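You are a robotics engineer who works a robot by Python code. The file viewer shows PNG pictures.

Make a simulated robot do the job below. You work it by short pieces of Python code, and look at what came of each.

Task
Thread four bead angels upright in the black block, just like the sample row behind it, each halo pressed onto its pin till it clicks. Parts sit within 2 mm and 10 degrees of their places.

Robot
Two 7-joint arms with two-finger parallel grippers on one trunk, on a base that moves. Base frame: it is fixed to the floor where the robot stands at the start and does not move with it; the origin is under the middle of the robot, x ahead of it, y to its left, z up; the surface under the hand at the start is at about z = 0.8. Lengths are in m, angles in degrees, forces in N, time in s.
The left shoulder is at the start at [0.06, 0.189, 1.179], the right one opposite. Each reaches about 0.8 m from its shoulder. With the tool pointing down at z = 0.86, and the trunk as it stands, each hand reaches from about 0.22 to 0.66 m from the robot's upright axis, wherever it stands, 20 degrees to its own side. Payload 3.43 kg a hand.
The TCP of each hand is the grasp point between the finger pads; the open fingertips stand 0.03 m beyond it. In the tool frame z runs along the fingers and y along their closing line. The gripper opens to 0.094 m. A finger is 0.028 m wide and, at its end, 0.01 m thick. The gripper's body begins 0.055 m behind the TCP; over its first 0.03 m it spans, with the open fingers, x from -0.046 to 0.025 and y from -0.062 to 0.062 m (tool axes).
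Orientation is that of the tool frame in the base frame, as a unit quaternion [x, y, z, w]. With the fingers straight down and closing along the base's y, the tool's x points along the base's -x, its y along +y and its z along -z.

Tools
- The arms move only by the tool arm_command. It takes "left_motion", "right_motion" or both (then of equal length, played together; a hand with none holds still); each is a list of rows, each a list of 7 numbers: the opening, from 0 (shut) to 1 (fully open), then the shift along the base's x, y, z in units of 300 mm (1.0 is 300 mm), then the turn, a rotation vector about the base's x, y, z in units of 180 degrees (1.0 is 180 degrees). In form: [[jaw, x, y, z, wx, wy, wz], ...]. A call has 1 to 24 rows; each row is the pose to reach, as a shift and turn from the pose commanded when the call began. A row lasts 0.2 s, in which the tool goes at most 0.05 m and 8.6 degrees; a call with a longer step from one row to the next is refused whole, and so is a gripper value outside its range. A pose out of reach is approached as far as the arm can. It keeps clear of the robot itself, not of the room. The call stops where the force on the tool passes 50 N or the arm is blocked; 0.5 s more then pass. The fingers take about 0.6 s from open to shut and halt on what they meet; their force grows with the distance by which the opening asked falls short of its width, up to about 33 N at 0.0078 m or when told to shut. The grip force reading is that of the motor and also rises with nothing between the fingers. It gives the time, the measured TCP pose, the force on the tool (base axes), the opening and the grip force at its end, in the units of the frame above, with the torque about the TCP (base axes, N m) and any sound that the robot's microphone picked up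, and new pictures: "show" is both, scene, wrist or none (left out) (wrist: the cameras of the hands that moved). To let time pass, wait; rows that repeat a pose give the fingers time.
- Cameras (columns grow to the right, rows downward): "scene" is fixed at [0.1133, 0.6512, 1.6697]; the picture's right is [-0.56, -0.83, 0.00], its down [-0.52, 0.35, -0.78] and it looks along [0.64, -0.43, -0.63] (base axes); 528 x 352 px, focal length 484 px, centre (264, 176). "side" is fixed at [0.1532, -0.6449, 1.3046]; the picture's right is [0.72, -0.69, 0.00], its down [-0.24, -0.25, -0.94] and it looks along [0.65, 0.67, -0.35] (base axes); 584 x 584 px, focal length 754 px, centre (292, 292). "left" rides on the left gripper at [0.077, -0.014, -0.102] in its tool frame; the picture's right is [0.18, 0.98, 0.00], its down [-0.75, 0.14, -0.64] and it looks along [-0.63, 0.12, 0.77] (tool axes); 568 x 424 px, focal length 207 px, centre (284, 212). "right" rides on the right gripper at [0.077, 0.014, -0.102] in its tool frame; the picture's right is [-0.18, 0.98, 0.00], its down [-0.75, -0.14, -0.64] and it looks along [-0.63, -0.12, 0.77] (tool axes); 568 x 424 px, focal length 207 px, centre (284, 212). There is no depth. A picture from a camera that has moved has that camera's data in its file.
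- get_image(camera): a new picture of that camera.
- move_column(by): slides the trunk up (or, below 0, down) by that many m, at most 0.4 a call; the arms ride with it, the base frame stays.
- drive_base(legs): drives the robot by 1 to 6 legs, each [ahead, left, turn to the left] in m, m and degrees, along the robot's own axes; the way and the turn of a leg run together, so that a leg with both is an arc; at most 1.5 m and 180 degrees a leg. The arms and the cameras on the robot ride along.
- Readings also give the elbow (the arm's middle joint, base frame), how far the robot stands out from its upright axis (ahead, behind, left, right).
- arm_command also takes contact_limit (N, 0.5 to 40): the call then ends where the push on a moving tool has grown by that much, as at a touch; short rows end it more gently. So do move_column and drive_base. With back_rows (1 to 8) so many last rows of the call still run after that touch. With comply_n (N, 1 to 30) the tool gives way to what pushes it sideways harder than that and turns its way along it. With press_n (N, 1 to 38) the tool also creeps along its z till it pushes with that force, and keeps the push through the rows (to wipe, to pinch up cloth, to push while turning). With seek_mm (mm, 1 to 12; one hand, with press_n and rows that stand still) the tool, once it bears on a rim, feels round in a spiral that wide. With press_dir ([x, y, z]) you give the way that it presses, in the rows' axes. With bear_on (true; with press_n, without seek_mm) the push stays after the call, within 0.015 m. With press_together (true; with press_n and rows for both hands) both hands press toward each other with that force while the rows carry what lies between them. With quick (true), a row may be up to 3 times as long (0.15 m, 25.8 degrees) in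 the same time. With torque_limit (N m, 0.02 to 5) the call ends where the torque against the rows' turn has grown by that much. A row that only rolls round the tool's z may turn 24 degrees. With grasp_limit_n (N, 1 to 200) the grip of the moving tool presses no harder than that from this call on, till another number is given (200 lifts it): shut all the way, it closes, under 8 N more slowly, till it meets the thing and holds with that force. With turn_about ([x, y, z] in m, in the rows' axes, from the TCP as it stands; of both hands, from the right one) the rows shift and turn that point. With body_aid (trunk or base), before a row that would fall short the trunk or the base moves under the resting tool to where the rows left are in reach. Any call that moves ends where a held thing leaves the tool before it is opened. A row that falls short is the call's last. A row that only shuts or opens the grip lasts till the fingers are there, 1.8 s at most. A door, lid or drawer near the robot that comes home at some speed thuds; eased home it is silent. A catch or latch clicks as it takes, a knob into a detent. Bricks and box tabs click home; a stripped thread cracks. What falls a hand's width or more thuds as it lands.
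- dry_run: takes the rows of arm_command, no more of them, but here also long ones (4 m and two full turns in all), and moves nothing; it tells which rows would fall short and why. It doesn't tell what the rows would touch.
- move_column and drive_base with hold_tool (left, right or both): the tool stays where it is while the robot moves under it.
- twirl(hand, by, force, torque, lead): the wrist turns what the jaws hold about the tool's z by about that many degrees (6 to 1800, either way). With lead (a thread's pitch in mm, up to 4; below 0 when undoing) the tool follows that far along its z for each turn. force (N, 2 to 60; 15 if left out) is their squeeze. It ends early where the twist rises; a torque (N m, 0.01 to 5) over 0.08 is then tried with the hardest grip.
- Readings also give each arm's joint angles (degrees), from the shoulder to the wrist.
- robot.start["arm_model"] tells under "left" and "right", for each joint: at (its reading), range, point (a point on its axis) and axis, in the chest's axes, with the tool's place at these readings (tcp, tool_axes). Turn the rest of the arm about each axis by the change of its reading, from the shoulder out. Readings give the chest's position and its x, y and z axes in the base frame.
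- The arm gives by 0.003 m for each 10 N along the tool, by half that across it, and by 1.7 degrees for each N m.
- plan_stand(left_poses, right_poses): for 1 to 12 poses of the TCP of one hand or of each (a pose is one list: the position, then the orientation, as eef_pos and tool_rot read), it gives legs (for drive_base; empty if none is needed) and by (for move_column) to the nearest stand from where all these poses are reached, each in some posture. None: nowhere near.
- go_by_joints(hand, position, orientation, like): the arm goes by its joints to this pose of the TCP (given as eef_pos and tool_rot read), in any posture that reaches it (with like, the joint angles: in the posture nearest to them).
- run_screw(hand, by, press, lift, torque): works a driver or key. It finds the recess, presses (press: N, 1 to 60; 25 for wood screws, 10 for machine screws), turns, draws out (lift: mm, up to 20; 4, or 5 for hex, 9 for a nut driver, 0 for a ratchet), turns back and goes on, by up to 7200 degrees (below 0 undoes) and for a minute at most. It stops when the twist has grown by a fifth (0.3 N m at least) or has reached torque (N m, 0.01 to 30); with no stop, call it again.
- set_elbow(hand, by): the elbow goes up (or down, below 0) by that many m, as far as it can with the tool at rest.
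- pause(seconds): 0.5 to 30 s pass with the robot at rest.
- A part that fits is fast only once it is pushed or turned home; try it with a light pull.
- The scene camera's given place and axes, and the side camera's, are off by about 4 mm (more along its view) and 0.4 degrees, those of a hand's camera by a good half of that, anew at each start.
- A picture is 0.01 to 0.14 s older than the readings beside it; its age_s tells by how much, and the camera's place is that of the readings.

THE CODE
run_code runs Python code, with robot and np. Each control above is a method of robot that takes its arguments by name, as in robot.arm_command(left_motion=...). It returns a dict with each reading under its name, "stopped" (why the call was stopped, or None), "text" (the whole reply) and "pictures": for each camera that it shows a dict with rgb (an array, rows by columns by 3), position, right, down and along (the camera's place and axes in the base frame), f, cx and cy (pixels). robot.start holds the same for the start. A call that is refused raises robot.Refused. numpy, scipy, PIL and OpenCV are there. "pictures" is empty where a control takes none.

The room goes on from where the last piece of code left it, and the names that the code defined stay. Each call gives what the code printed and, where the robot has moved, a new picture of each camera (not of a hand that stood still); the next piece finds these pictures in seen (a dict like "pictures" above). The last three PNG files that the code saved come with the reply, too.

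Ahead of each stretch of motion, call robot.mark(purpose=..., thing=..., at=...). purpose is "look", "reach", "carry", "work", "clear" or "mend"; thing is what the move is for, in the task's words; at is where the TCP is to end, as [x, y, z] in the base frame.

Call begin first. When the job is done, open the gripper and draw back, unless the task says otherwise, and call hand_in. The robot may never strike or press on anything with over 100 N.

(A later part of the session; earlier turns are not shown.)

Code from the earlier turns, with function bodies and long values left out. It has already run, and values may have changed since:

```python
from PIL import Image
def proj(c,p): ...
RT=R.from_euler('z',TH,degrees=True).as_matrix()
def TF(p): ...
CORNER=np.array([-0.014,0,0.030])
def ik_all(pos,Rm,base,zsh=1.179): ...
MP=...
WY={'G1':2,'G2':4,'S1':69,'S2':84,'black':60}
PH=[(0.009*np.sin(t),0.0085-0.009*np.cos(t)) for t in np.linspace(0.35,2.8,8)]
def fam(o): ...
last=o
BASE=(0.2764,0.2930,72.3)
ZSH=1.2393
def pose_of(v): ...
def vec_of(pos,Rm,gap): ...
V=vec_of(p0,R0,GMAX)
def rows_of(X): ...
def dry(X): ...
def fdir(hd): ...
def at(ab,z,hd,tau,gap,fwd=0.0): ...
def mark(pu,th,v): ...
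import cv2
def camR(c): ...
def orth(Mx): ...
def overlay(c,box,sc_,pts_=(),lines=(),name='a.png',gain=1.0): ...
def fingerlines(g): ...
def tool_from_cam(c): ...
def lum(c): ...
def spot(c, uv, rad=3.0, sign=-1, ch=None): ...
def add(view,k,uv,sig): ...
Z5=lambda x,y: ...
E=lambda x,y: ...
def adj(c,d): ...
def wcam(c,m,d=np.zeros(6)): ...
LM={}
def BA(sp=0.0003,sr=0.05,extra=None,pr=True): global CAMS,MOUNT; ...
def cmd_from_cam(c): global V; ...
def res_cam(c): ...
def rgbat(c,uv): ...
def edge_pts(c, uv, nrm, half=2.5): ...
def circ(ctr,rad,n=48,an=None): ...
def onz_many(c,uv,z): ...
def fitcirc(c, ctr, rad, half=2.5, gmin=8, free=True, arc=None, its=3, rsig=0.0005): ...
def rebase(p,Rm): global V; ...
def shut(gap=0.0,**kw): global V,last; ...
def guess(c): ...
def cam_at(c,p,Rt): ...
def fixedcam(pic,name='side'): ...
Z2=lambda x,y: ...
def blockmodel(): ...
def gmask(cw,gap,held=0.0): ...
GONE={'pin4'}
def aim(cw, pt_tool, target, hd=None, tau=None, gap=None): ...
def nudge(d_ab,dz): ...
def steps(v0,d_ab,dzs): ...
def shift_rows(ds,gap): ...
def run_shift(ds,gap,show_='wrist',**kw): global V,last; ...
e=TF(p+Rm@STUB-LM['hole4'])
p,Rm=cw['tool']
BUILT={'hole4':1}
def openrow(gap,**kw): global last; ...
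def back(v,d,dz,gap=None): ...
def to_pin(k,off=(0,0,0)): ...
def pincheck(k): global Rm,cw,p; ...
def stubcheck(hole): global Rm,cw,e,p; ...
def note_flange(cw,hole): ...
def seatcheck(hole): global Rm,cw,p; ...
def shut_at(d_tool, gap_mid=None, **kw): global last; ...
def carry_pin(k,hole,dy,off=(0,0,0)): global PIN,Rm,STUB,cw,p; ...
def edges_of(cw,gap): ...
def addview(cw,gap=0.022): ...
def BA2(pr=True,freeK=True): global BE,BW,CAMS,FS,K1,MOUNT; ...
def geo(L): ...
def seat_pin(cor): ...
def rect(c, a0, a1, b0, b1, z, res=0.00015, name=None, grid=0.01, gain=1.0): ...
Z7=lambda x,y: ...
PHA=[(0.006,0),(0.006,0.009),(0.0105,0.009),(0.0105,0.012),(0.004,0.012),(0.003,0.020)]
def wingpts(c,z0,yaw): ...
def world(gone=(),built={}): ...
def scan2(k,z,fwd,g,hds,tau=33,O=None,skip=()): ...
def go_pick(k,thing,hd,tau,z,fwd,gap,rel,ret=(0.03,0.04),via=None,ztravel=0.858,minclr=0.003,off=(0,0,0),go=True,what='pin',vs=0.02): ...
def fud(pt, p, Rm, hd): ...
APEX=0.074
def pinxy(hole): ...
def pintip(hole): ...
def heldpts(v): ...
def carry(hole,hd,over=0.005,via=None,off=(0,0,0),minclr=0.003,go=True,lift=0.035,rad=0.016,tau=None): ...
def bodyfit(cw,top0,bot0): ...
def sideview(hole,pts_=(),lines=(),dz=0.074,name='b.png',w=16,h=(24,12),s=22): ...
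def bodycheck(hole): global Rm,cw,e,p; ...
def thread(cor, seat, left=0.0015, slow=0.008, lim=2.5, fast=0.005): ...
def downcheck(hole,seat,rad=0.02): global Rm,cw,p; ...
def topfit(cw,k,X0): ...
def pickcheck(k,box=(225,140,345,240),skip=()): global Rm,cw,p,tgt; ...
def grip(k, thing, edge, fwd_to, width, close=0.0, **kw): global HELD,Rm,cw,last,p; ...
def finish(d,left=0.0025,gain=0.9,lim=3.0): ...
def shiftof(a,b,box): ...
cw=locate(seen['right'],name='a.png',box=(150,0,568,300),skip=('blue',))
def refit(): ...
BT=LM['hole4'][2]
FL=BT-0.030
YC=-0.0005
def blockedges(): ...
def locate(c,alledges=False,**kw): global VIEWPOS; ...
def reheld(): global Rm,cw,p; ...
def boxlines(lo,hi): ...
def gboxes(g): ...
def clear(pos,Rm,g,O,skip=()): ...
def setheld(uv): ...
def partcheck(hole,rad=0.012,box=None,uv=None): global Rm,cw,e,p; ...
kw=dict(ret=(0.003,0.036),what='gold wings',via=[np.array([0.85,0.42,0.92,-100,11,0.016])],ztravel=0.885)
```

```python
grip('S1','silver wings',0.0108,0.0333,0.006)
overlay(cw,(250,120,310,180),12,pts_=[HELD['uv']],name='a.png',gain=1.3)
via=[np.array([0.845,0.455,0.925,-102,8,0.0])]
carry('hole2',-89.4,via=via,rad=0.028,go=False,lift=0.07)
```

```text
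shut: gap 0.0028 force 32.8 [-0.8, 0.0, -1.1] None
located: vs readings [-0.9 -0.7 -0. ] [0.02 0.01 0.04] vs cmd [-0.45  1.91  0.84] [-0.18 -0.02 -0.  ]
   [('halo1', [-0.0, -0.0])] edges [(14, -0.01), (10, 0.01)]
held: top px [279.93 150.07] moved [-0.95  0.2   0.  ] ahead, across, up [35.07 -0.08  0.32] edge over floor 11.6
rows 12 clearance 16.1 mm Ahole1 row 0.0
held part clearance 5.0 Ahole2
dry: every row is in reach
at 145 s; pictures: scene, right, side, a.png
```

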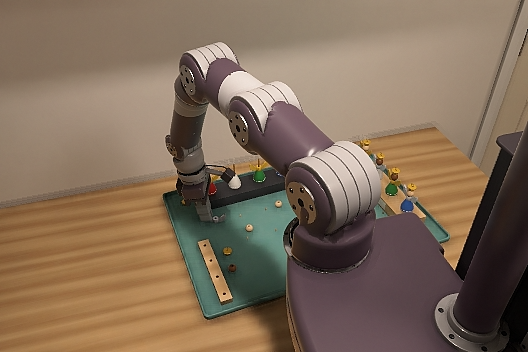

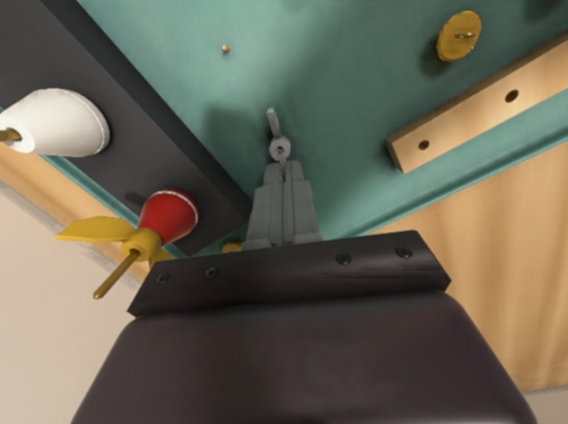

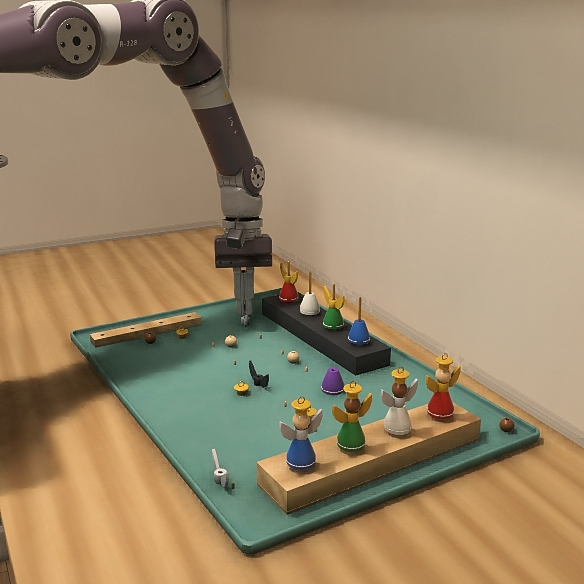

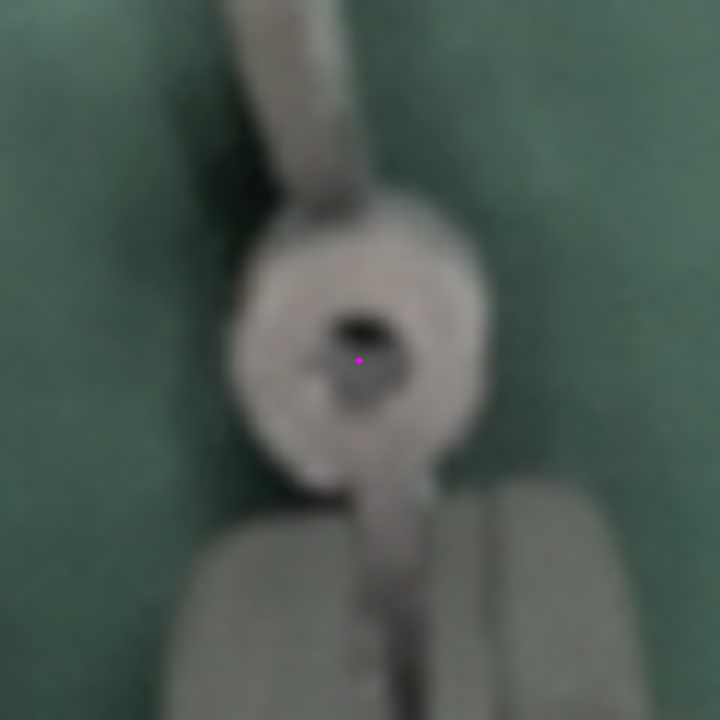

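```python
o=carry('hole2',-89.4,via=via,rad=0.028,lift=0.07)
```

```text
rows 12 clearance 16.1 mm Ahole1 row 0.0
held part clearance 5.0 Ahole2
t 147.5 V [  0.9045   0.4145   0.9237 -89.4      8.1662   0.    ] res [ 1.3  -3.66  0.21  0.02 -0.04  0.14] F [0.6, 0.0, 0.0] gap 0.0028 33.2 J [80.3, 69.1, -7.6, 77.7, -12.4, 42.0, -76.8] chest z 1.2389
at 148 s; pictures: scene, right, side
```

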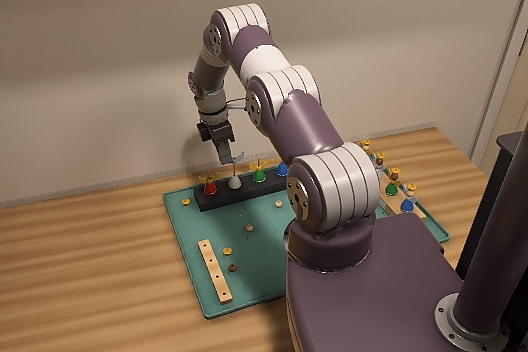

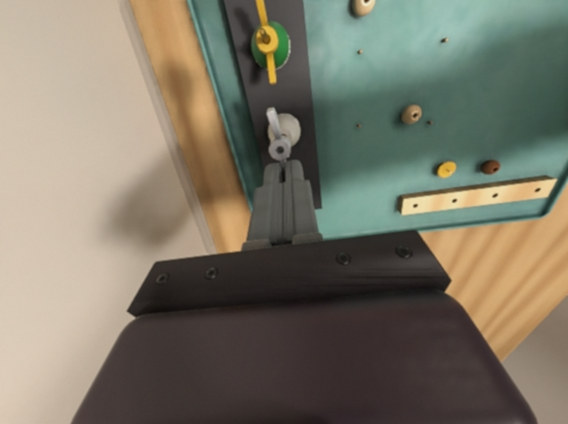

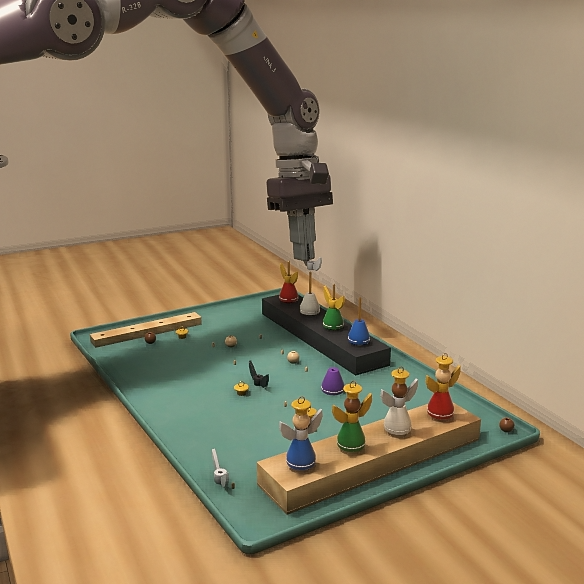

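```python
partcheck('hole2')
v=vec_of(p,Rm,0.003);v[:2]-=e[:2];v[2]-=e[2]+APEX-0.0356-0.002;print(clear(*pose_of(v),0.003,world(GONE,BUILT),('Ahole2',)))
```

```text
located: vs readings [ 0.5 -0.2 -0.5] [ 0.08 -0.03  0.02] vs cmd [ 0.85 -1.95 -0.24] [ 0.09 -0.09  0.13]
   [('headL1', [-0.4, -0.1]), ('headD1', [0.1, 0.2]), ('halo1', [-0.1, -0.0])] edges [(32, 0.01), (43, 0.08)]
top px fit [279.86 149.42] used [279.93 150.07] bottom - tip [ 0.94 -1.93  4.71]
(np.float64(0.003862845665853475), 'Ahole1')
at 148 s; pictures: c.png, a.png, b.png
```

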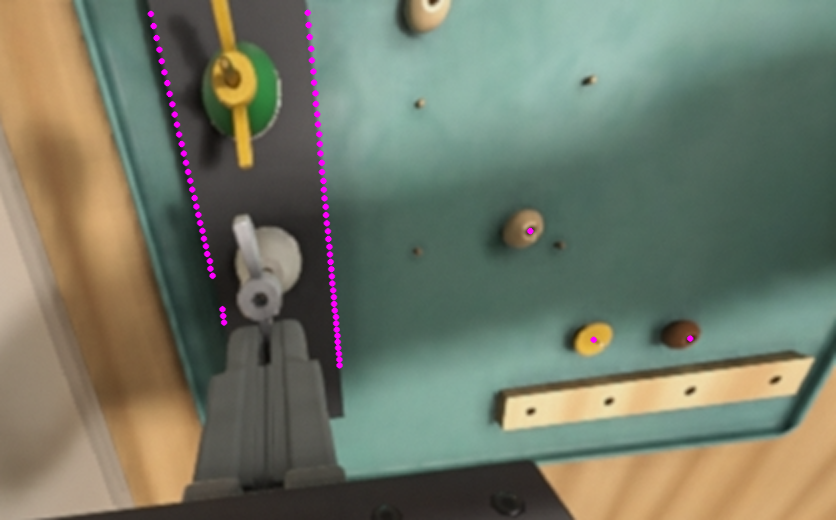

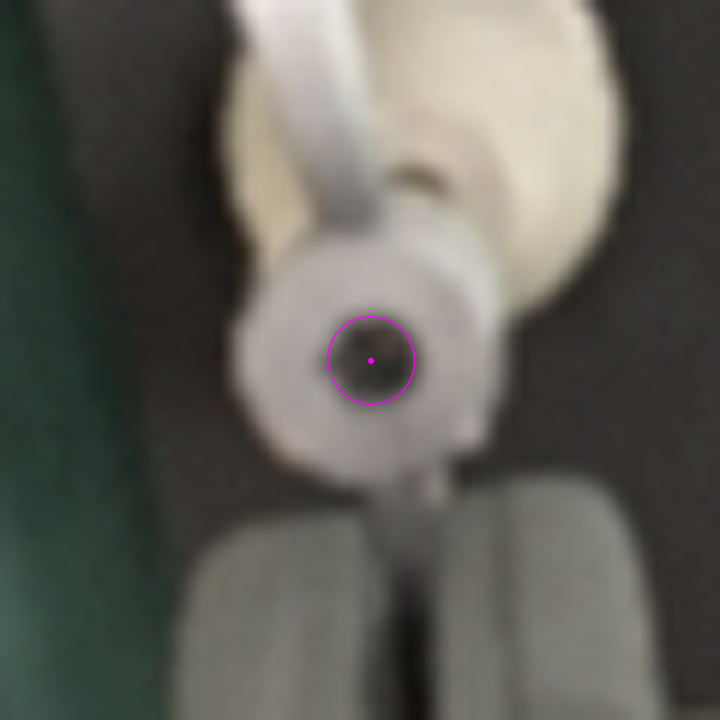

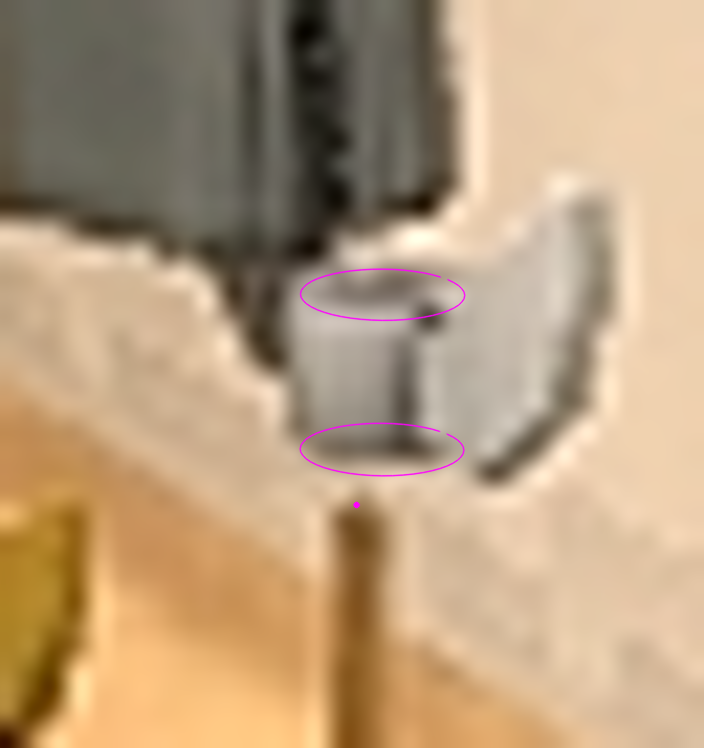

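```python
o=thread((-0.0007,0.0012),0.0356,left=0.002,lim=2.5,fast=0.0045);d=downcheck('hole2',0.0356,0.012)
```

```text
15 rows, down 41.1
t 150.9 V [  0.9047   0.4138   0.8824 -89.2714   8.0808   0.    ] F [0.0, 0.0, -0.5] M [-0.02, 0.01, 0.01] gap 0.0028 32.6 J [80.1, 74.3, -6.3, 74.0, -13.1, 39.3, -75.5]
located: vs readings [-0.1 -0.5 -0.4] [ 0.01 -0.09  0.02] vs cmd [ 0.12  1.05 -0.27] [-0.06 -0.05  0.01]
   [('headL1', [-0.1, -0.1]), ('headD1', [0.0, 0.2]), ('halo1', [-0.0, -0.1])] edges [(25, -0.01), (42, 0.05)]
bottom - seat [0.37 0.32 1.76]
at 151 s; pictures: scene, right, side
```

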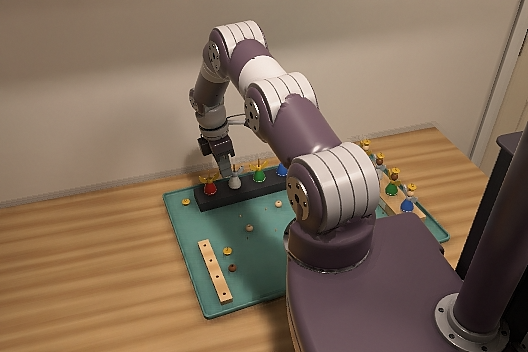

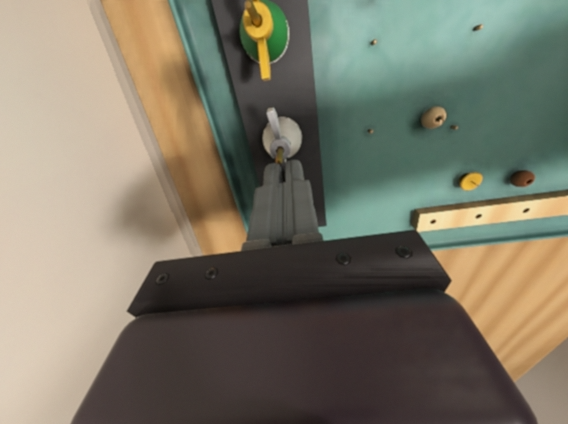

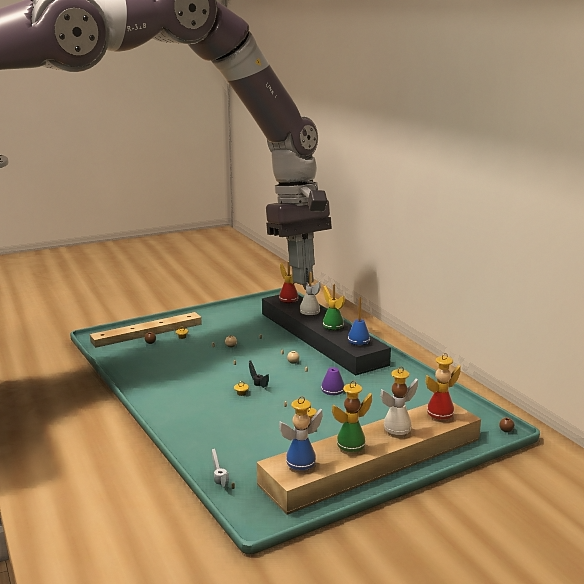

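```python
BUILT['hole2']=3
O=world(GONE,BUILT)
for h in ('hole1','hole2','hole3'):
  for hd in (-68,-60,-50,-40,-30):
    row=[]
    for left in (0.002,0.005,0.008,0.012):
        v=at(MP[h],BT+0.0476+left+0.002,hd,33,0.017,0.0015);v2=v.copy();v2[5]=0.026
        Oh=dict(O);Oh['A'+h]=wingpts(MP[h],BT+0.036,90.6)@RT.T
        row.append('%.1f/%.1f'%(clear(*pose_of(v),0.017,Oh)[0]*1000,clear(*pose_of(v2),0.026,Oh)[0]*1000))
    v=at(MP[h],BT+0.085,hd,33,0.017,0.0015);o_,d_=ik_all(*pose_of(v),BASE,ZSH);print(h,hd,row,'ik',len(fam(o_)),len(o_)//2)
for k in ('headL1','headD1','headL2'): scan2(k,FL+0.002,0.0015,0.030,[-65,-50,-35],O=O)
scan2('halo4',FL+0.003,0.002,0.031,range(-75,-5,10),O=O);scan2('halo1',FL+0.003,0.002,0.031,[-65,-50,-35],O=O)
```

```text
hole1 -68 ['3.7/4.0', '6.2/6.4', '8.7/8.8', '12.1/12.2'] ik 5 12
hole1 -60 ['2.7/2.7', '5.2/5.2', '7.7/7.7', '11.1/11.1'] ik 9 13
hole1 -50 ['1.1/1.1', '3.6/3.6', '6.1/6.1', '9.5/9.5'] ik 14 14
hole1 -40 ['0.1/-0.8', '2.6/1.7', '4.9/4.2', '8.2/7.5'] ik 15 15
hole1 -30 ['-0.4/-1.8', '1.4/0.1', '3.8/2.4', '6.9/5.5'] ik 17 17
hole2 -68 ['3.7/4.0', '6.2/6.4', '8.7/8.8', '12.1/12.2'] ik 9 13
hole2 -60 ['2.7/2.7', '5.2/5.2', '7.7/7.7', '11.1/11.1'] ik 14 14
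hole2 -50 ['1.1/1.1', '3.6/3.6', '6.1/6.1', '9.5/9.5'] ik 15 15
hole2 -40 ['0.1/-0.8', '2.6/1.7', '4.9/4.2', '8.2/7.5'] ik 17 17
hole2 -30 ['-0.4/-1.8', '1.4/0.1', '3.8/2.4', '6.9/5.5'] ik 15 15
hole3 -68 ['3.7/4.0', '6.2/6.4', '8.7/8.8', '12.1/12.2'] ik 13 13
hole3 -60 ['2.7/2.7', '5.2/5.2', '7.7/7.7', '11.1/11.1'] ik 15 15
hole3 -50 ['1.1/1.1', '3.6/3.6', '6.1/6.1', '9.5/9.5'] ik 17 17
hole3 -40 ['0.1/-0.8', '2.6/1.7', '4.9/4.2', '8.2/7.5'] ik 15 15
hole3 -30 ['-0.4/-1.8', '1.4/0.1', '3.8/2.4', '6.9/5.5'] ik 15 15
headL1 gap 0.03
   -65: ik 16/16 d=0.406 clr 12.6 pegs [ 66.  48.  57.  67. -84.  33. -15.]
   -50: ik 15/15 d=0.382 clr 15.7 pegs [  67.   46.   58.   74. -109.   32.   -3.]
   -35: ik 13/13 d=0.361 clr 18.5 pegs [  70.   43.   62.   77. -133.   34.    3.]
headD1 gap 0.03
   -65: ik 14/14 d=0.364 clr 5.7 rack [ 44.  44.  60.  78. -77.  32.   4.]
   -50: ik 13/13 d=0.341 clr 2.2 rack [ 42.  40.  66.  79. -97.  33.  11.]
   -35: ik 9/9 d=0.319 clr 0.1 rack [  43.   37.   73.   81. -117.   36.   17.]
headL2 gap 0.03
   -65: ik 16/16 d=0.436 clr 13.7 pegs [ 84.  48.  63.  51. -84.  30. -34.]
   -50: ik 14/14 d=0.414 clr 10.7 pegs [  86.   46.   62.   59. -114.   26.  -20.]
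   -35: ik 14/14 d=0.398 clr 7.7 pegs [  90.   45.   63.   65. -143.   26.   -9.]
halo4 gap 0.031
   -75: ik 0/9 d=0.588 clr 0.6 blockside 
   -65: ik 0/8 d=0.569 clr -1.1 blockside 
   -55: ik 7/9 d=0.551 clr -1.9 blockside [ 59.  78.  31.  29. -47.  47. -64.]
   -45: ik 10/10 d=0.533 clr -2.9 blockside [ 59.  71.  39.  31. -54.  39. -66.]
   -35: ik 13/13 d=0.516 clr -3.0 blockside [ 60.  66.  44.  35. -63.  32. -66.]
   -25: ik 14/14 d=0.501 clr -2.2 blockside [ 62.  63.  46.  41. -76.  25. -63.]
   -15: ik 13/13 d=0.489 clr -1.3 blockside [ 64.  58.  56.  36. -83.  19. -66.]
halo1 gap 0.031
   -65: ik 14/14 d=0.394 clr 9.3 rack [ 50.  45.  60.  69. -72.  34. -10.]
   -50: ik 14/14 d=0.369 clr 6.8 rack [ 50.  44.  61.  75. -95.  33.   0.]
   -35: ik 13/13 d=0.346 clr 4.6 rack [  52.   43.   62.   81. -120.   36.   10.]
at 151 s; pictures: none, as the robot has not moved
```

```python
import inspect
print({k:np.round(TF(v),4).tolist() for k,v in LM.items()})
print(MP); print(WY); print(CORNER,YC,APEX)
```

```text
{'G1': [0.8124, 0.5149, 0.8152], 'G2': [0.9345, 0.5487, 0.8153], 'S1': [0.8274, 0.4585, 0.815], 'bcFL': [0.9353, 0.4846, 0.8332], 'bcNL': [0.8723, 0.4848, 0.8328], 'bcNLlow': [0.8724, 0.484, 0.8049], 'bcNR': [0.8752, 0.2056, 0.8333], 'blue': [0.8723, 0.5279, 0.8346], 'green': [0.716, 0.1983, 0.8352], 'halo1': [0.7131, 0.4638, 0.8137], 'halo4': [0.9169, 0.5128, 0.8135], 'headD1': [0.6607, 0.4692, 0.8201], 'headL1': [0.7655, 0.3911, 0.82], 'hole1': [0.9048, 0.4475, 0.8332], 'hole2': [0.9055, 0.3797, 0.8331], 'hole3': [0.9061, 0.3118, 0.8331], 'hole4': [0.9067, 0.244, 0.8331], 'pin1fl': [0.745, 0.5093, 0.8217], 'pin1top': [0.7456, 0.5091, 0.891], 'pin2fl': [0.6953, 0.5091, 0.8217], 'pin2top': [0.6952, 0.5092, 0.891], 'pin3fl': [0.6455, 0.5089, 0.8217], 'pin3top':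 [0.6456, 0.5088, 0.891], 'pin4fl': [0.5958, 0.5086, 0.8216], 'pin4top': [0.5955, 0.5083, 0.891], 'purple': [0.8216, 0.185, 0.8352], 'rackFL': [0.7629, 0.5221, 0.8166], 'rackFR': [0.7619, 0.4963, 0.8178], 'red': [0.8149, 0.3745, 0.835], 'white': [0.7229, 0.3904, 0.8351], 'bcFR': [0.9383, 0.2061, 0.833], 'halo2': [0.7072, 0.242, 0.8139], 'halo3': [0.7512, 0.1359, 0.8139], 'hole4fl': [0.9066, 0.2435, 0.8369], 'headL2': [0.8197, 0.2903, 0.82], 'black': [0.7412, 0.2545, 0.8153], 'hole3fl': [0.9058, 0.3118, 0.8368], 'hole2fl': [0.9056, 0.3795, 0.8368], 'hole1fl': [0.9049, 0.4475, 0.8368]}
{'white': array([0.72292287, 0.39043241]), 'red': array([0.81489354, 0.3745482 ]), 'green': array([0.71596353, 0.19826725]), 'blue': array([0.87226508, 0.52785616]), 'purple': array([0.82155308, 0.18502569]), 'headL1': array([0.7654854 , 0.39111948]), 'headL2': array([0.81973403, 0.29029292]), 'headD1': array([0.66068889, 0.46919363]), 'headD2': array([ 0.94630541, -0.0196802 ]), 'halo1': array([0.71309853, 0.46384008]), 'halo2': array([0.70715275, 0.24197188]), 'halo3': array([0.75117968, 0.13587551]), 'halo4': array([0.91690623, 0.5127891 ]), 'G1': array([0.81235295, 0.51486564]), 'G2': array([0.93454429, 0.5486617 ]), 'S1': array([0.82738512, 0.45849067]), 'S2': array([0.586, 0.072]), 'black': array([0.74118228, 0.25451168]), 'pin1': array([0.74516375, 0.5089937 ]), 'hole1': array([0.9048207 , 0.44752549]), 'samp0': array([0.658, 0.011]), 'pin2': array([0.69541497, 0.50875601]), 'hole2': array([0.90547763, 0.37965802]), 'samp1': array([0.7265, 0.011 ]), 'pin3': array([0.64566336, 0.50858196]), 'hole3': array([0.90609661, 0.31180844]), 'samp2': array([0.795, 0.011]), 'pin4': array([0.59550397, 0.508515  ]), 'hole4': array([0.90673669, 0.24397266]), 'samp3': array([0.8635, 0.011 ])}
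{'G1': 6.6, 'G2': 8.0, 'S1': 66.3, 'S2': 84, 'black': 55}
[-0.014  0.     0.03 ] -0.0005 0.074
at 151 s; pictures: none, as the robot has not moved
```

```python
print(PH,PHA)
ims={}
for c in ('scene','side','right'):
    o=robot.get_image(camera=c);ims[c]=o['pictures'][c]
    Image.fromarray(cv2.resize(ims[c]['rgb'],None,fx=2,fy=2,interpolation=cv2.INTER_CUBIC)).save(c+'.png')
```

```text
[(np.float64(0.0030860802670990618), np.float64(4.564558437359159e-05)), (np.float64(0.005797959185139218), np.float64(0.001616420314439605)), (np.float64(0.007806809030346151), np.float64(0.0040218605689744565)), (np.float64(0.00886904756989614), np.float64(0.006970295713897831)), (np.float64(0.008855873521865431), np.float64(0.01010421450084543)), (np.float64(0.007768884299839863), np.float64(0.013043614941398718)), (np.float64(0.005739882319210536), np.float64(0.015432081286425765)), (np.float64(0.0030148933514031456), np.float64(0.016980001066017922))] [(0.006, 0), (0.006, 0.009), (0.0105, 0.009), (0.0105, 0.012), (0.004, 0.012), (0.003, 0.02)]
at 151 s; pictures: scene.png, side.png, right.png
```

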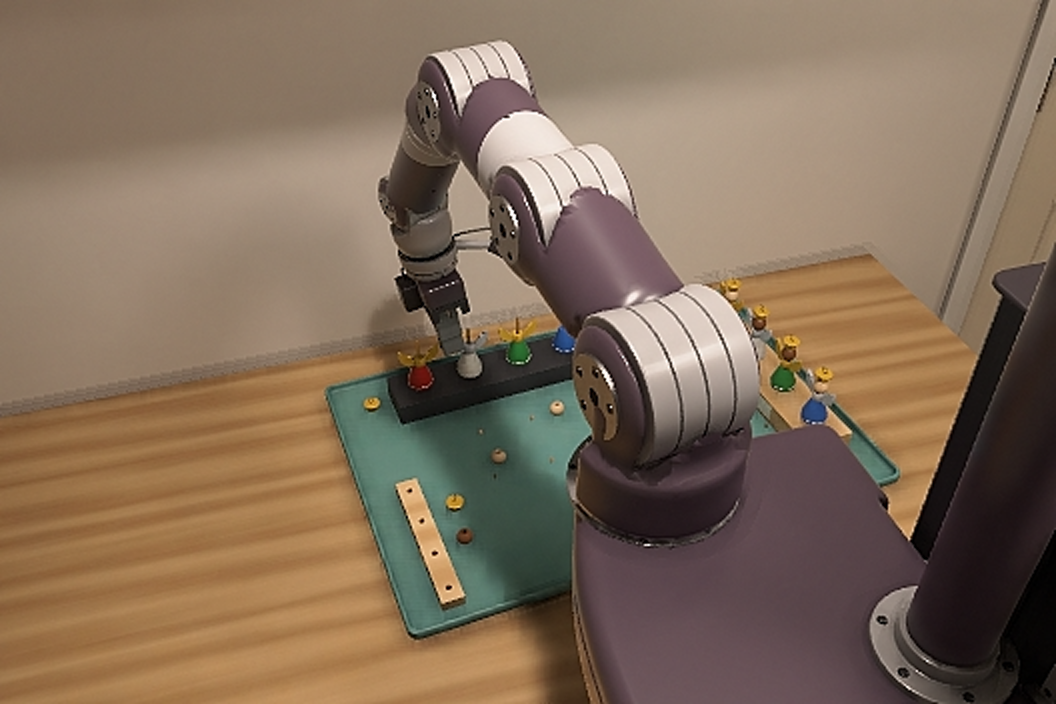

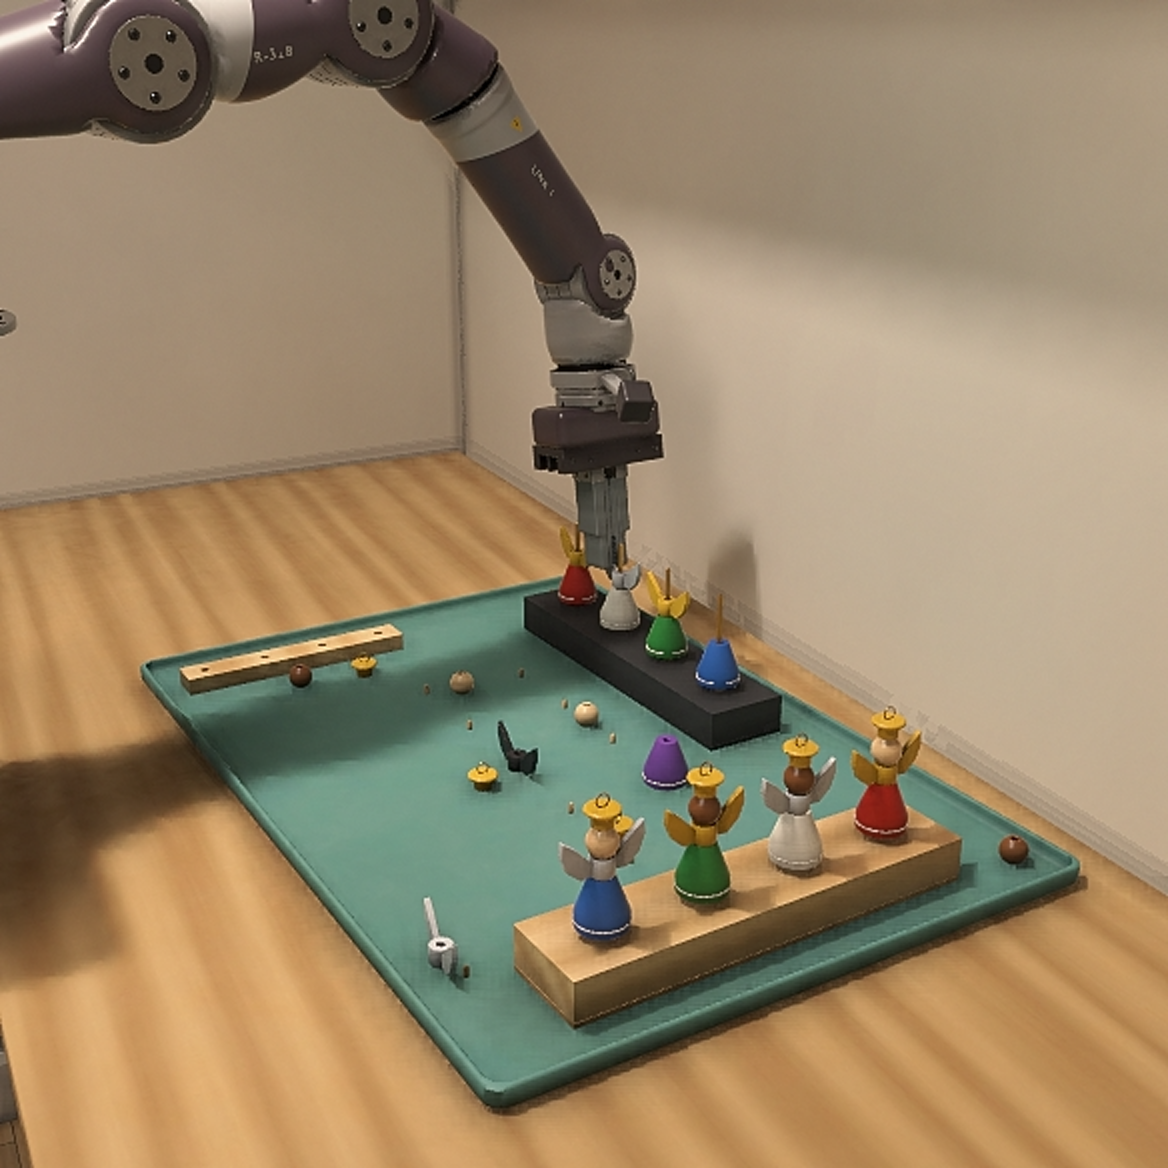

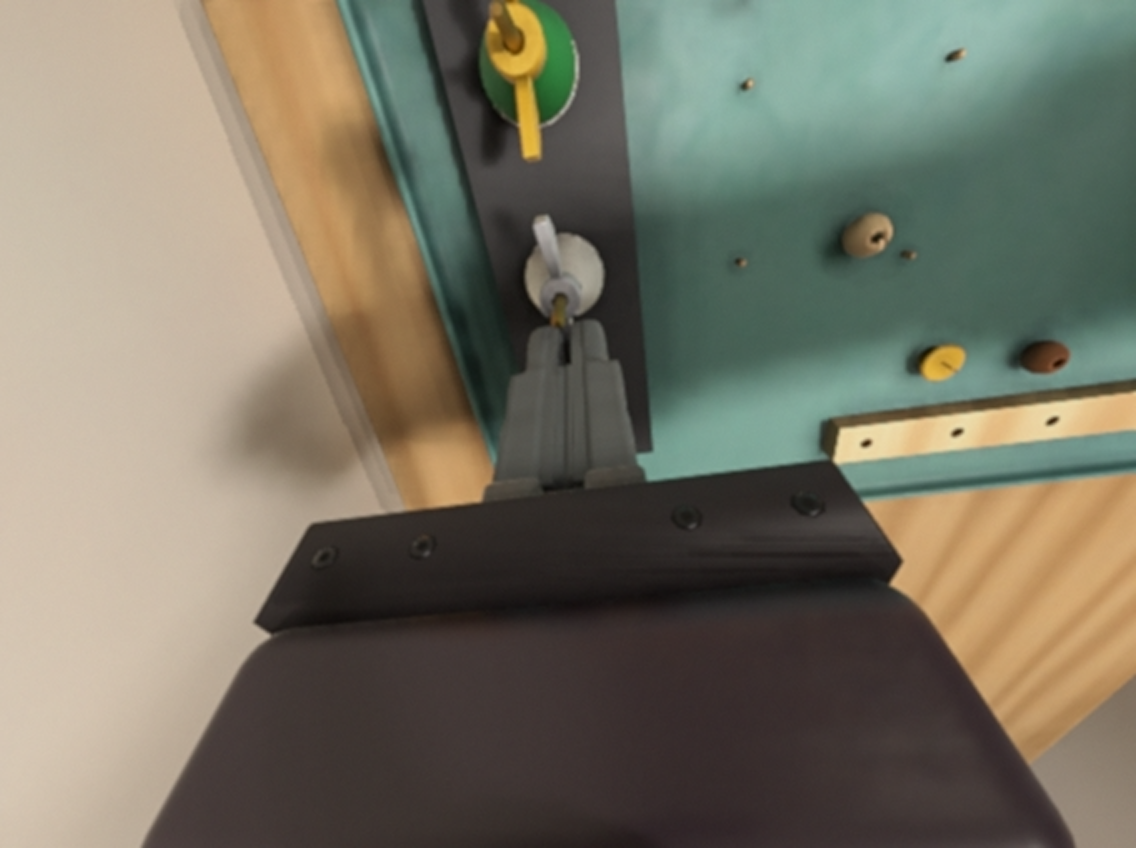

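```python
O=world(GONE,BUILT)
scan2('headL1',FL+0.002,0.0015,0.030,[-45,-50,-55,-60,-65,-75,-85],O=O)
via=[np.array([0.86,0.412,0.922,-78,17,0.022])]
go_pick('headL1','light head',-58,33,FL+0.014,0.0015,0.030,0.014,ret=(0.002,0.036),via=via,ztravel=0.875,what='silver wings',go=False)
```

```text
headL1 gap 0.03
   -45: ik 15/15 d=0.374 clr 16.4 pegs [  68.   46.   58.   76. -118.   33.   -0.]
   -50: ik 15/15 d=0.382 clr 15.7 pegs [  67.   46.   58.   74. -109.   32.   -3.]
   -55: ik 15/15 d=0.389 clr 14.9 pegs [  67.   46.   58.   72. -101.   32.   -7.]
   -60: ik 15/15 d=0.397 clr 13.7 pegs [ 66.  47.  58.  69. -92.  32. -11.]
   -65: ik 16/16 d=0.406 clr 12.6 pegs [ 66.  48.  57.  67. -84.  33. -15.]
   -75: ik 14/14 d=0.423 clr 9.9 pegs [ 66.  47.  62.  57. -66.  36. -24.]
   -85: ik 15/15 d=0.440 clr 6.8 pegs [ 66.  48.  66.  47. -52.  42. -30.]
rows 13 clearance 3.5 mm Ahole2 row 1.7
dry: every row is in reach
at 151 s; pictures: scene, side
```

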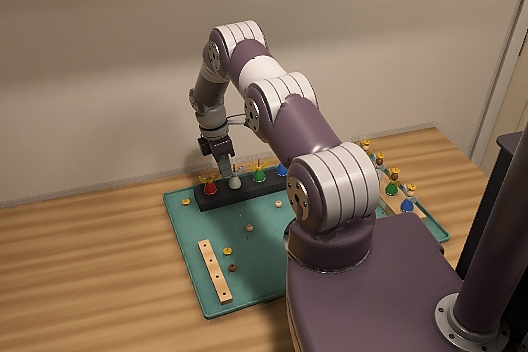

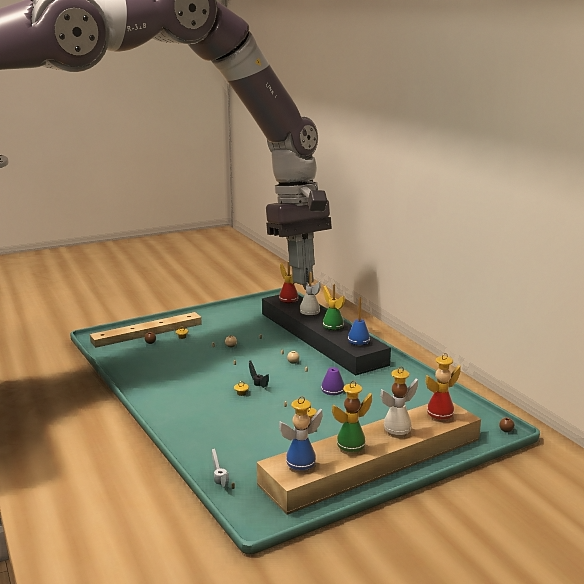

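```python
via=[np.array([0.885,0.415,0.928,-85,11,0.017]),np.array([0.83,0.405,0.912,-72,22,0.025])]
go_pick('headL1','light head',-58,33,FL+0.007,0.0015,0.030,0.014,ret=(0.002,0.036),via=via,ztravel=0.870,what='silver wings',go=True)
```

```text
rows 13 clearance 3.5 mm Ahole2 row 1.7
open: gap 0.0135 [0.2, -0.3, -0.5] None []
t 154.4 V [ 7.647e-01  3.924e-01  8.101e-01 -5.800e+01  3.300e+01  3.000e-02] res [-0.82 -1.94  0.14  0.33  0.3  -0.15] F [0.2, 0.9, 0.8] gap 0.03 0.1 J [66.9, 59.1, 30.1, 93.2, -107.4, 33.3, 4.2] chest z 1.2381
at 154 s; pictures: scene, right, side
```

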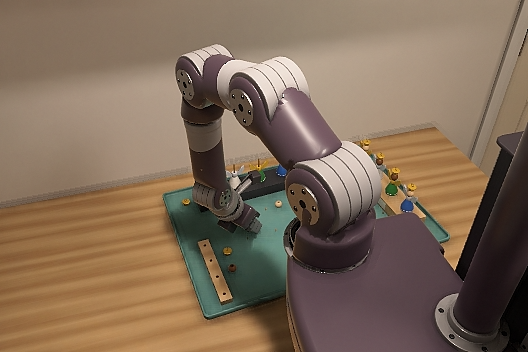

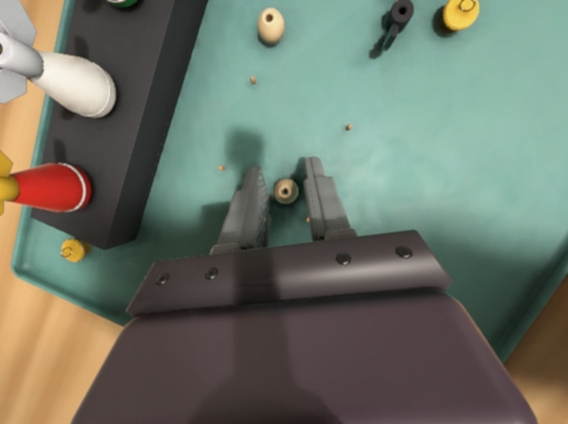

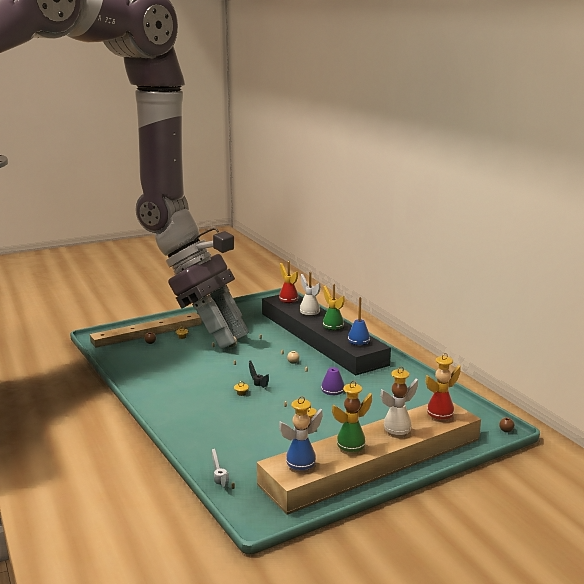

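```python
pickcheck('headL1',box=(240,145,335,235))
cs=fixedcam(seen['side']);overlay(cs,(265,250,395,380),7,name='b.png',gain=1.2)
```

```text
located: vs readings [-0.2 -0.2  0.1] [0.04 0.26 0.03] vs cmd [-2.76  0.56  0.49] [ 0.38  0.54 -0.06]
   [('headL2', [-0.1, 0.0]), ('black', [0.1, -0.0]), ('halo4', [-0.0, -0.4])] edges [(17, 0.02), (14, 0.06)]
headL1 seen - map [-0.02  0.34  0.  ] ahead, across, up [ 3.13 -1.67  9.41] edge over floor 7.5
at 154 s; pictures: a.png, b.png
```

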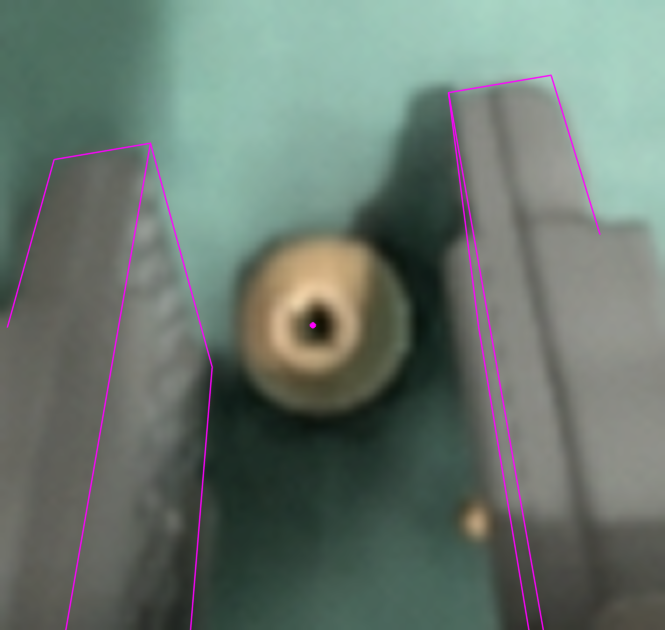

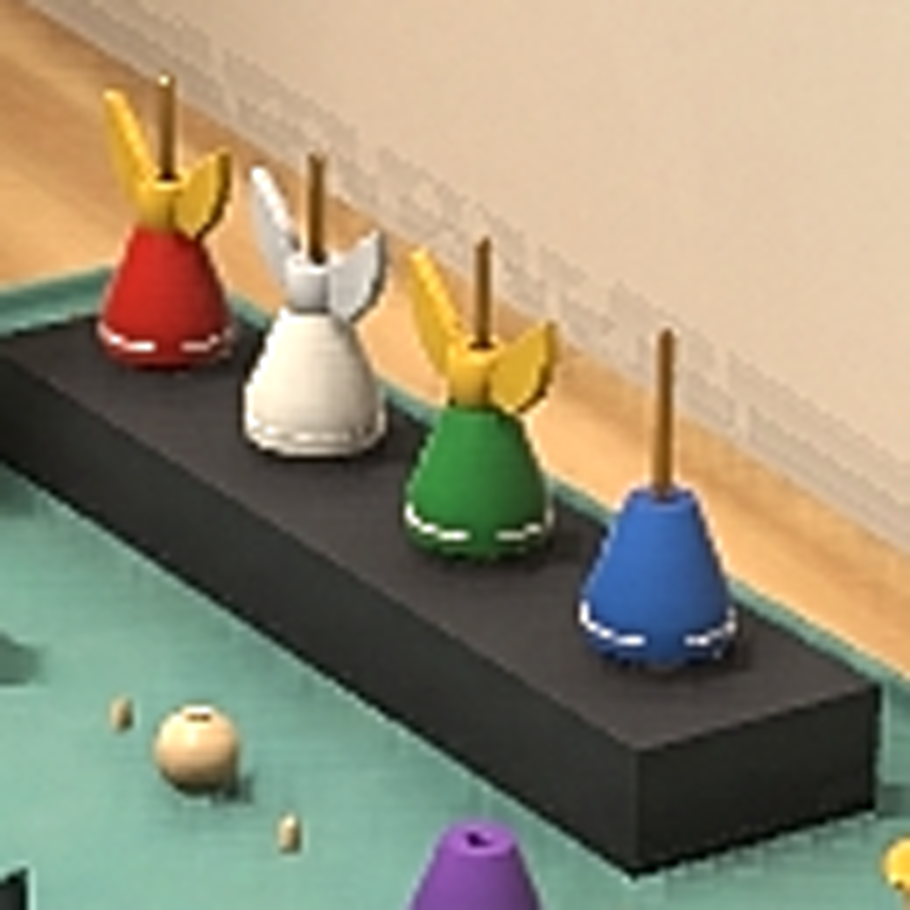

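```python
grip('headL1','light head',0.0022,0.0015,0.018,grasp_limit_n=14)
overlay(cw,(255,155,325,225),10,pts_=[HELD['uv']],lines=[proj(cw,L_@Rm.T+p) for L_ in fingerlines(last['right_finger_gap'])],name='a.png',gain=1.2)
```

```text
shut: gap 0.0173 force 13.7 [0.6, 0.4, 2.9] None
located: vs readings [0.1 0.7 0.7] [0.07 0.2  0.02] vs cmd [0.48 0.8  0.89] [-0.05 -0.19 -0.04]
   [('headL2', [-0.1, -0.0]), ('black', [0.1, -0.0]), ('halo4', [-0.0, -0.4])] edges [(16, 0.0), (14, 0.05)]
held: top px [286.51 191.65] moved [ 1.19 -0.39  0.  ] ahead, across, up [2.880e+00 1.000e-02 1.381e+01] edge over floor 3.1
at 157 s; pictures: scene, right, side, a.png
```

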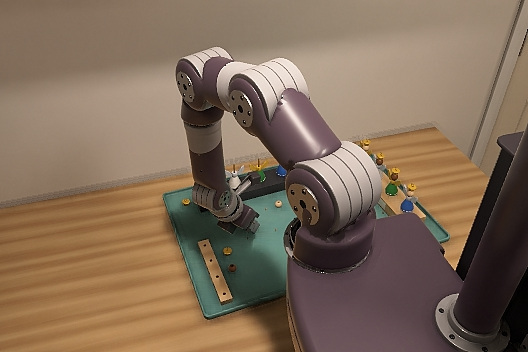

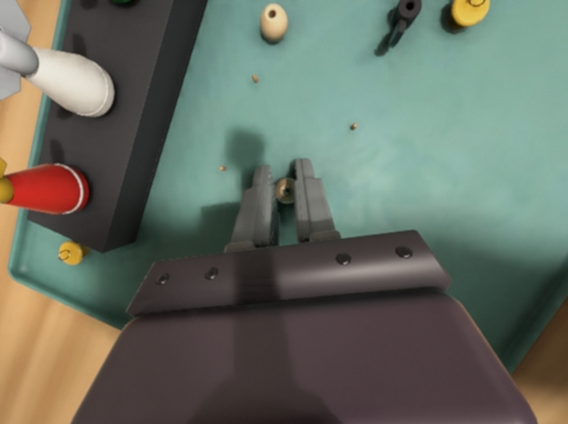

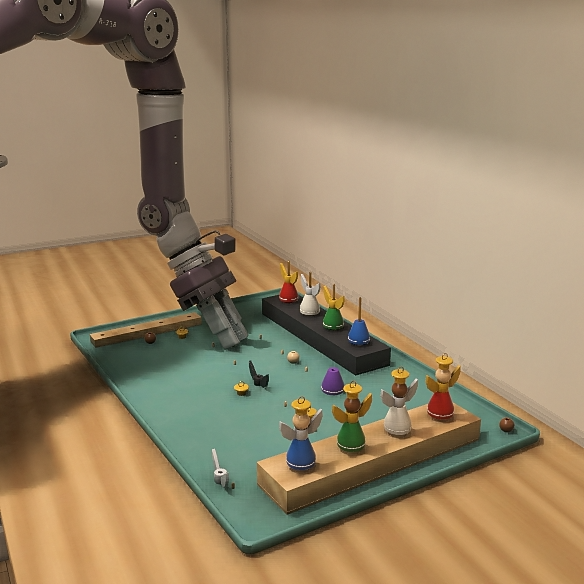

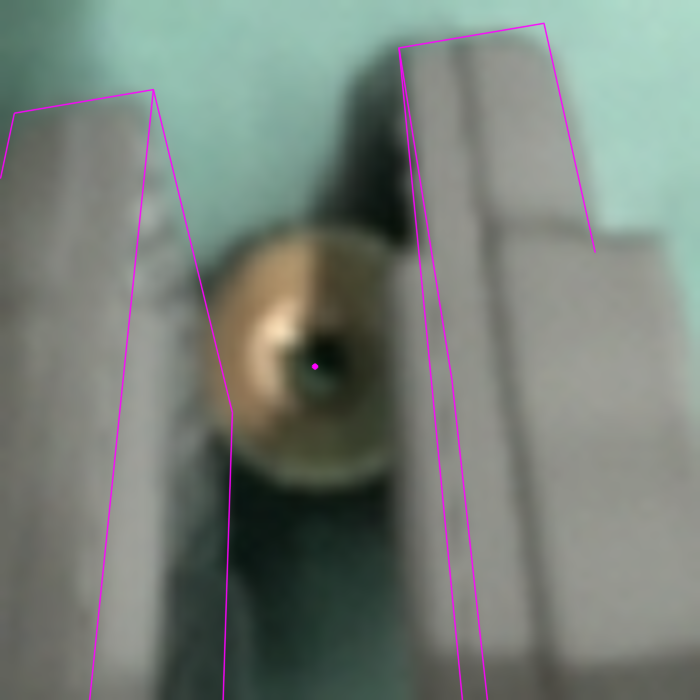

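```python
O=world(GONE,BUILT)
def seatscan(hole,seat,hds,lefts,gaps,tau=None):
    for hd in hds:
        out=[]
        for lf in lefts:
            v=aim(cw,HELD['bot'],np.array([*pinxy(hole)[:2],BT+seat+lf]),hd,V[4] if tau is None else tau);pos,Rm_=pose_of(v)
            out.append([round(clear(pos,Rm_,g,O)[0]*1000,1) for g in gaps])
        o_,d=ik_all(pos,Rm_,BASE,ZSH);o2=fam(o_)
        print(hd,'ik',len(o2),'d %.3f'%d,out,np.round(o2[len(o2)//2]) if len(o2) else '')
seatscan('hole1',0.0476,[-45,-55,-60,-65,-70,-75,-80],[0.002,0.005,0.008],[0.018,0.026])
carry('hole1',-60,rad=0.009,lift=0.06,go=False)
```

```text
-45 ik 14 d 0.467 [[np.float64(1.8), np.float64(1.6)], [np.float64(4.2), np.float64(4.1)], [np.float64(6.7), np.float64(6.7)]] [ 66.  43.  57.  44. -58.  35. -68.]
-55 ik 13 d 0.486 [[np.float64(3.4), np.float64(3.4)], [np.float64(5.9), np.float64(5.9)], [np.float64(7.1), np.float64(8.4)]] [ 66.  47.  55.  38. -50.  42. -67.]
-60 ik 10 d 0.495 [[np.float64(4.1), np.float64(4.1)], [np.float64(6.6), np.float64(6.6)], [np.float64(7.1), np.float64(9.2)]] [ 65.  52.  43.  47. -50.  44. -61.]
-65 ik 8 d 0.505 [[np.float64(4.8), np.float64(4.8)], [np.float64(7.1), np.float64(7.3)], [np.float64(7.1), np.float64(9.8)]] [ 65.  57.  35.  50. -48.  46. -58.]
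-70 ik 6 d 0.515 [[np.float64(5.0), np.float64(6.1)], [np.float64(7.1), np.float64(8.3)], [np.float64(7.1), np.float64(10.7)]] [ 65.  66.  15.  63. -47.  47. -54.]
-75 ik 2 d 0.524 [[np.float64(5.0), np.float64(7.2)], [np.float64(7.1), np.float64(9.4)], [np.float64(7.1), np.float64(11.1)]] [ 65.  69.  11.  62. -44.  51. -53.]
-80 ik 0 d 0.534 [[np.float64(4.9), np.float64(7.2)], [np.float64(7.1), np.float64(9.5)], [np.float64(7.1), np.float64(11.1)]] 
rows 11 clearance 8.2 mm Ahole1 row 11.7
held part clearance 5.0 Ahole1
dry: every row is in reach
at 157 s; pictures: scene, side
```

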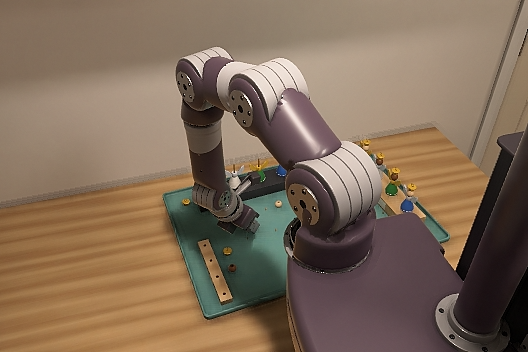

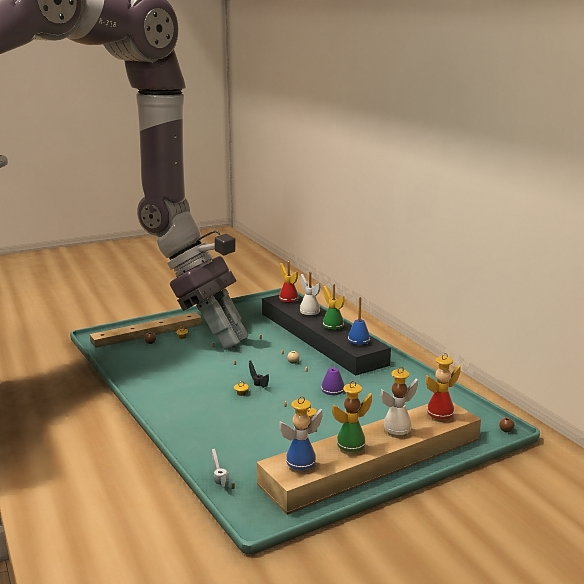

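```python
carry('hole1',-60,rad=0.009,lift=0.06)
```

```text
rows 11 clearance 8.2 mm Ahole1 row 11.7
held part clearance 5.0 Ahole1
t 158.9 V [  0.903    0.4498   0.9152 -60.      32.5337   0.    ] res [ 0.98 -3.53 -2.28 -0.28 -0.14  0.34] F [-0.3, -0.1, 0.1] gap 0.0173 13.7 J [65.6, 65.2, 2.5, 81.5, -57.3, 39.2, -52.6] chest z 1.2381
at 159 s; pictures: scene, right, side
```

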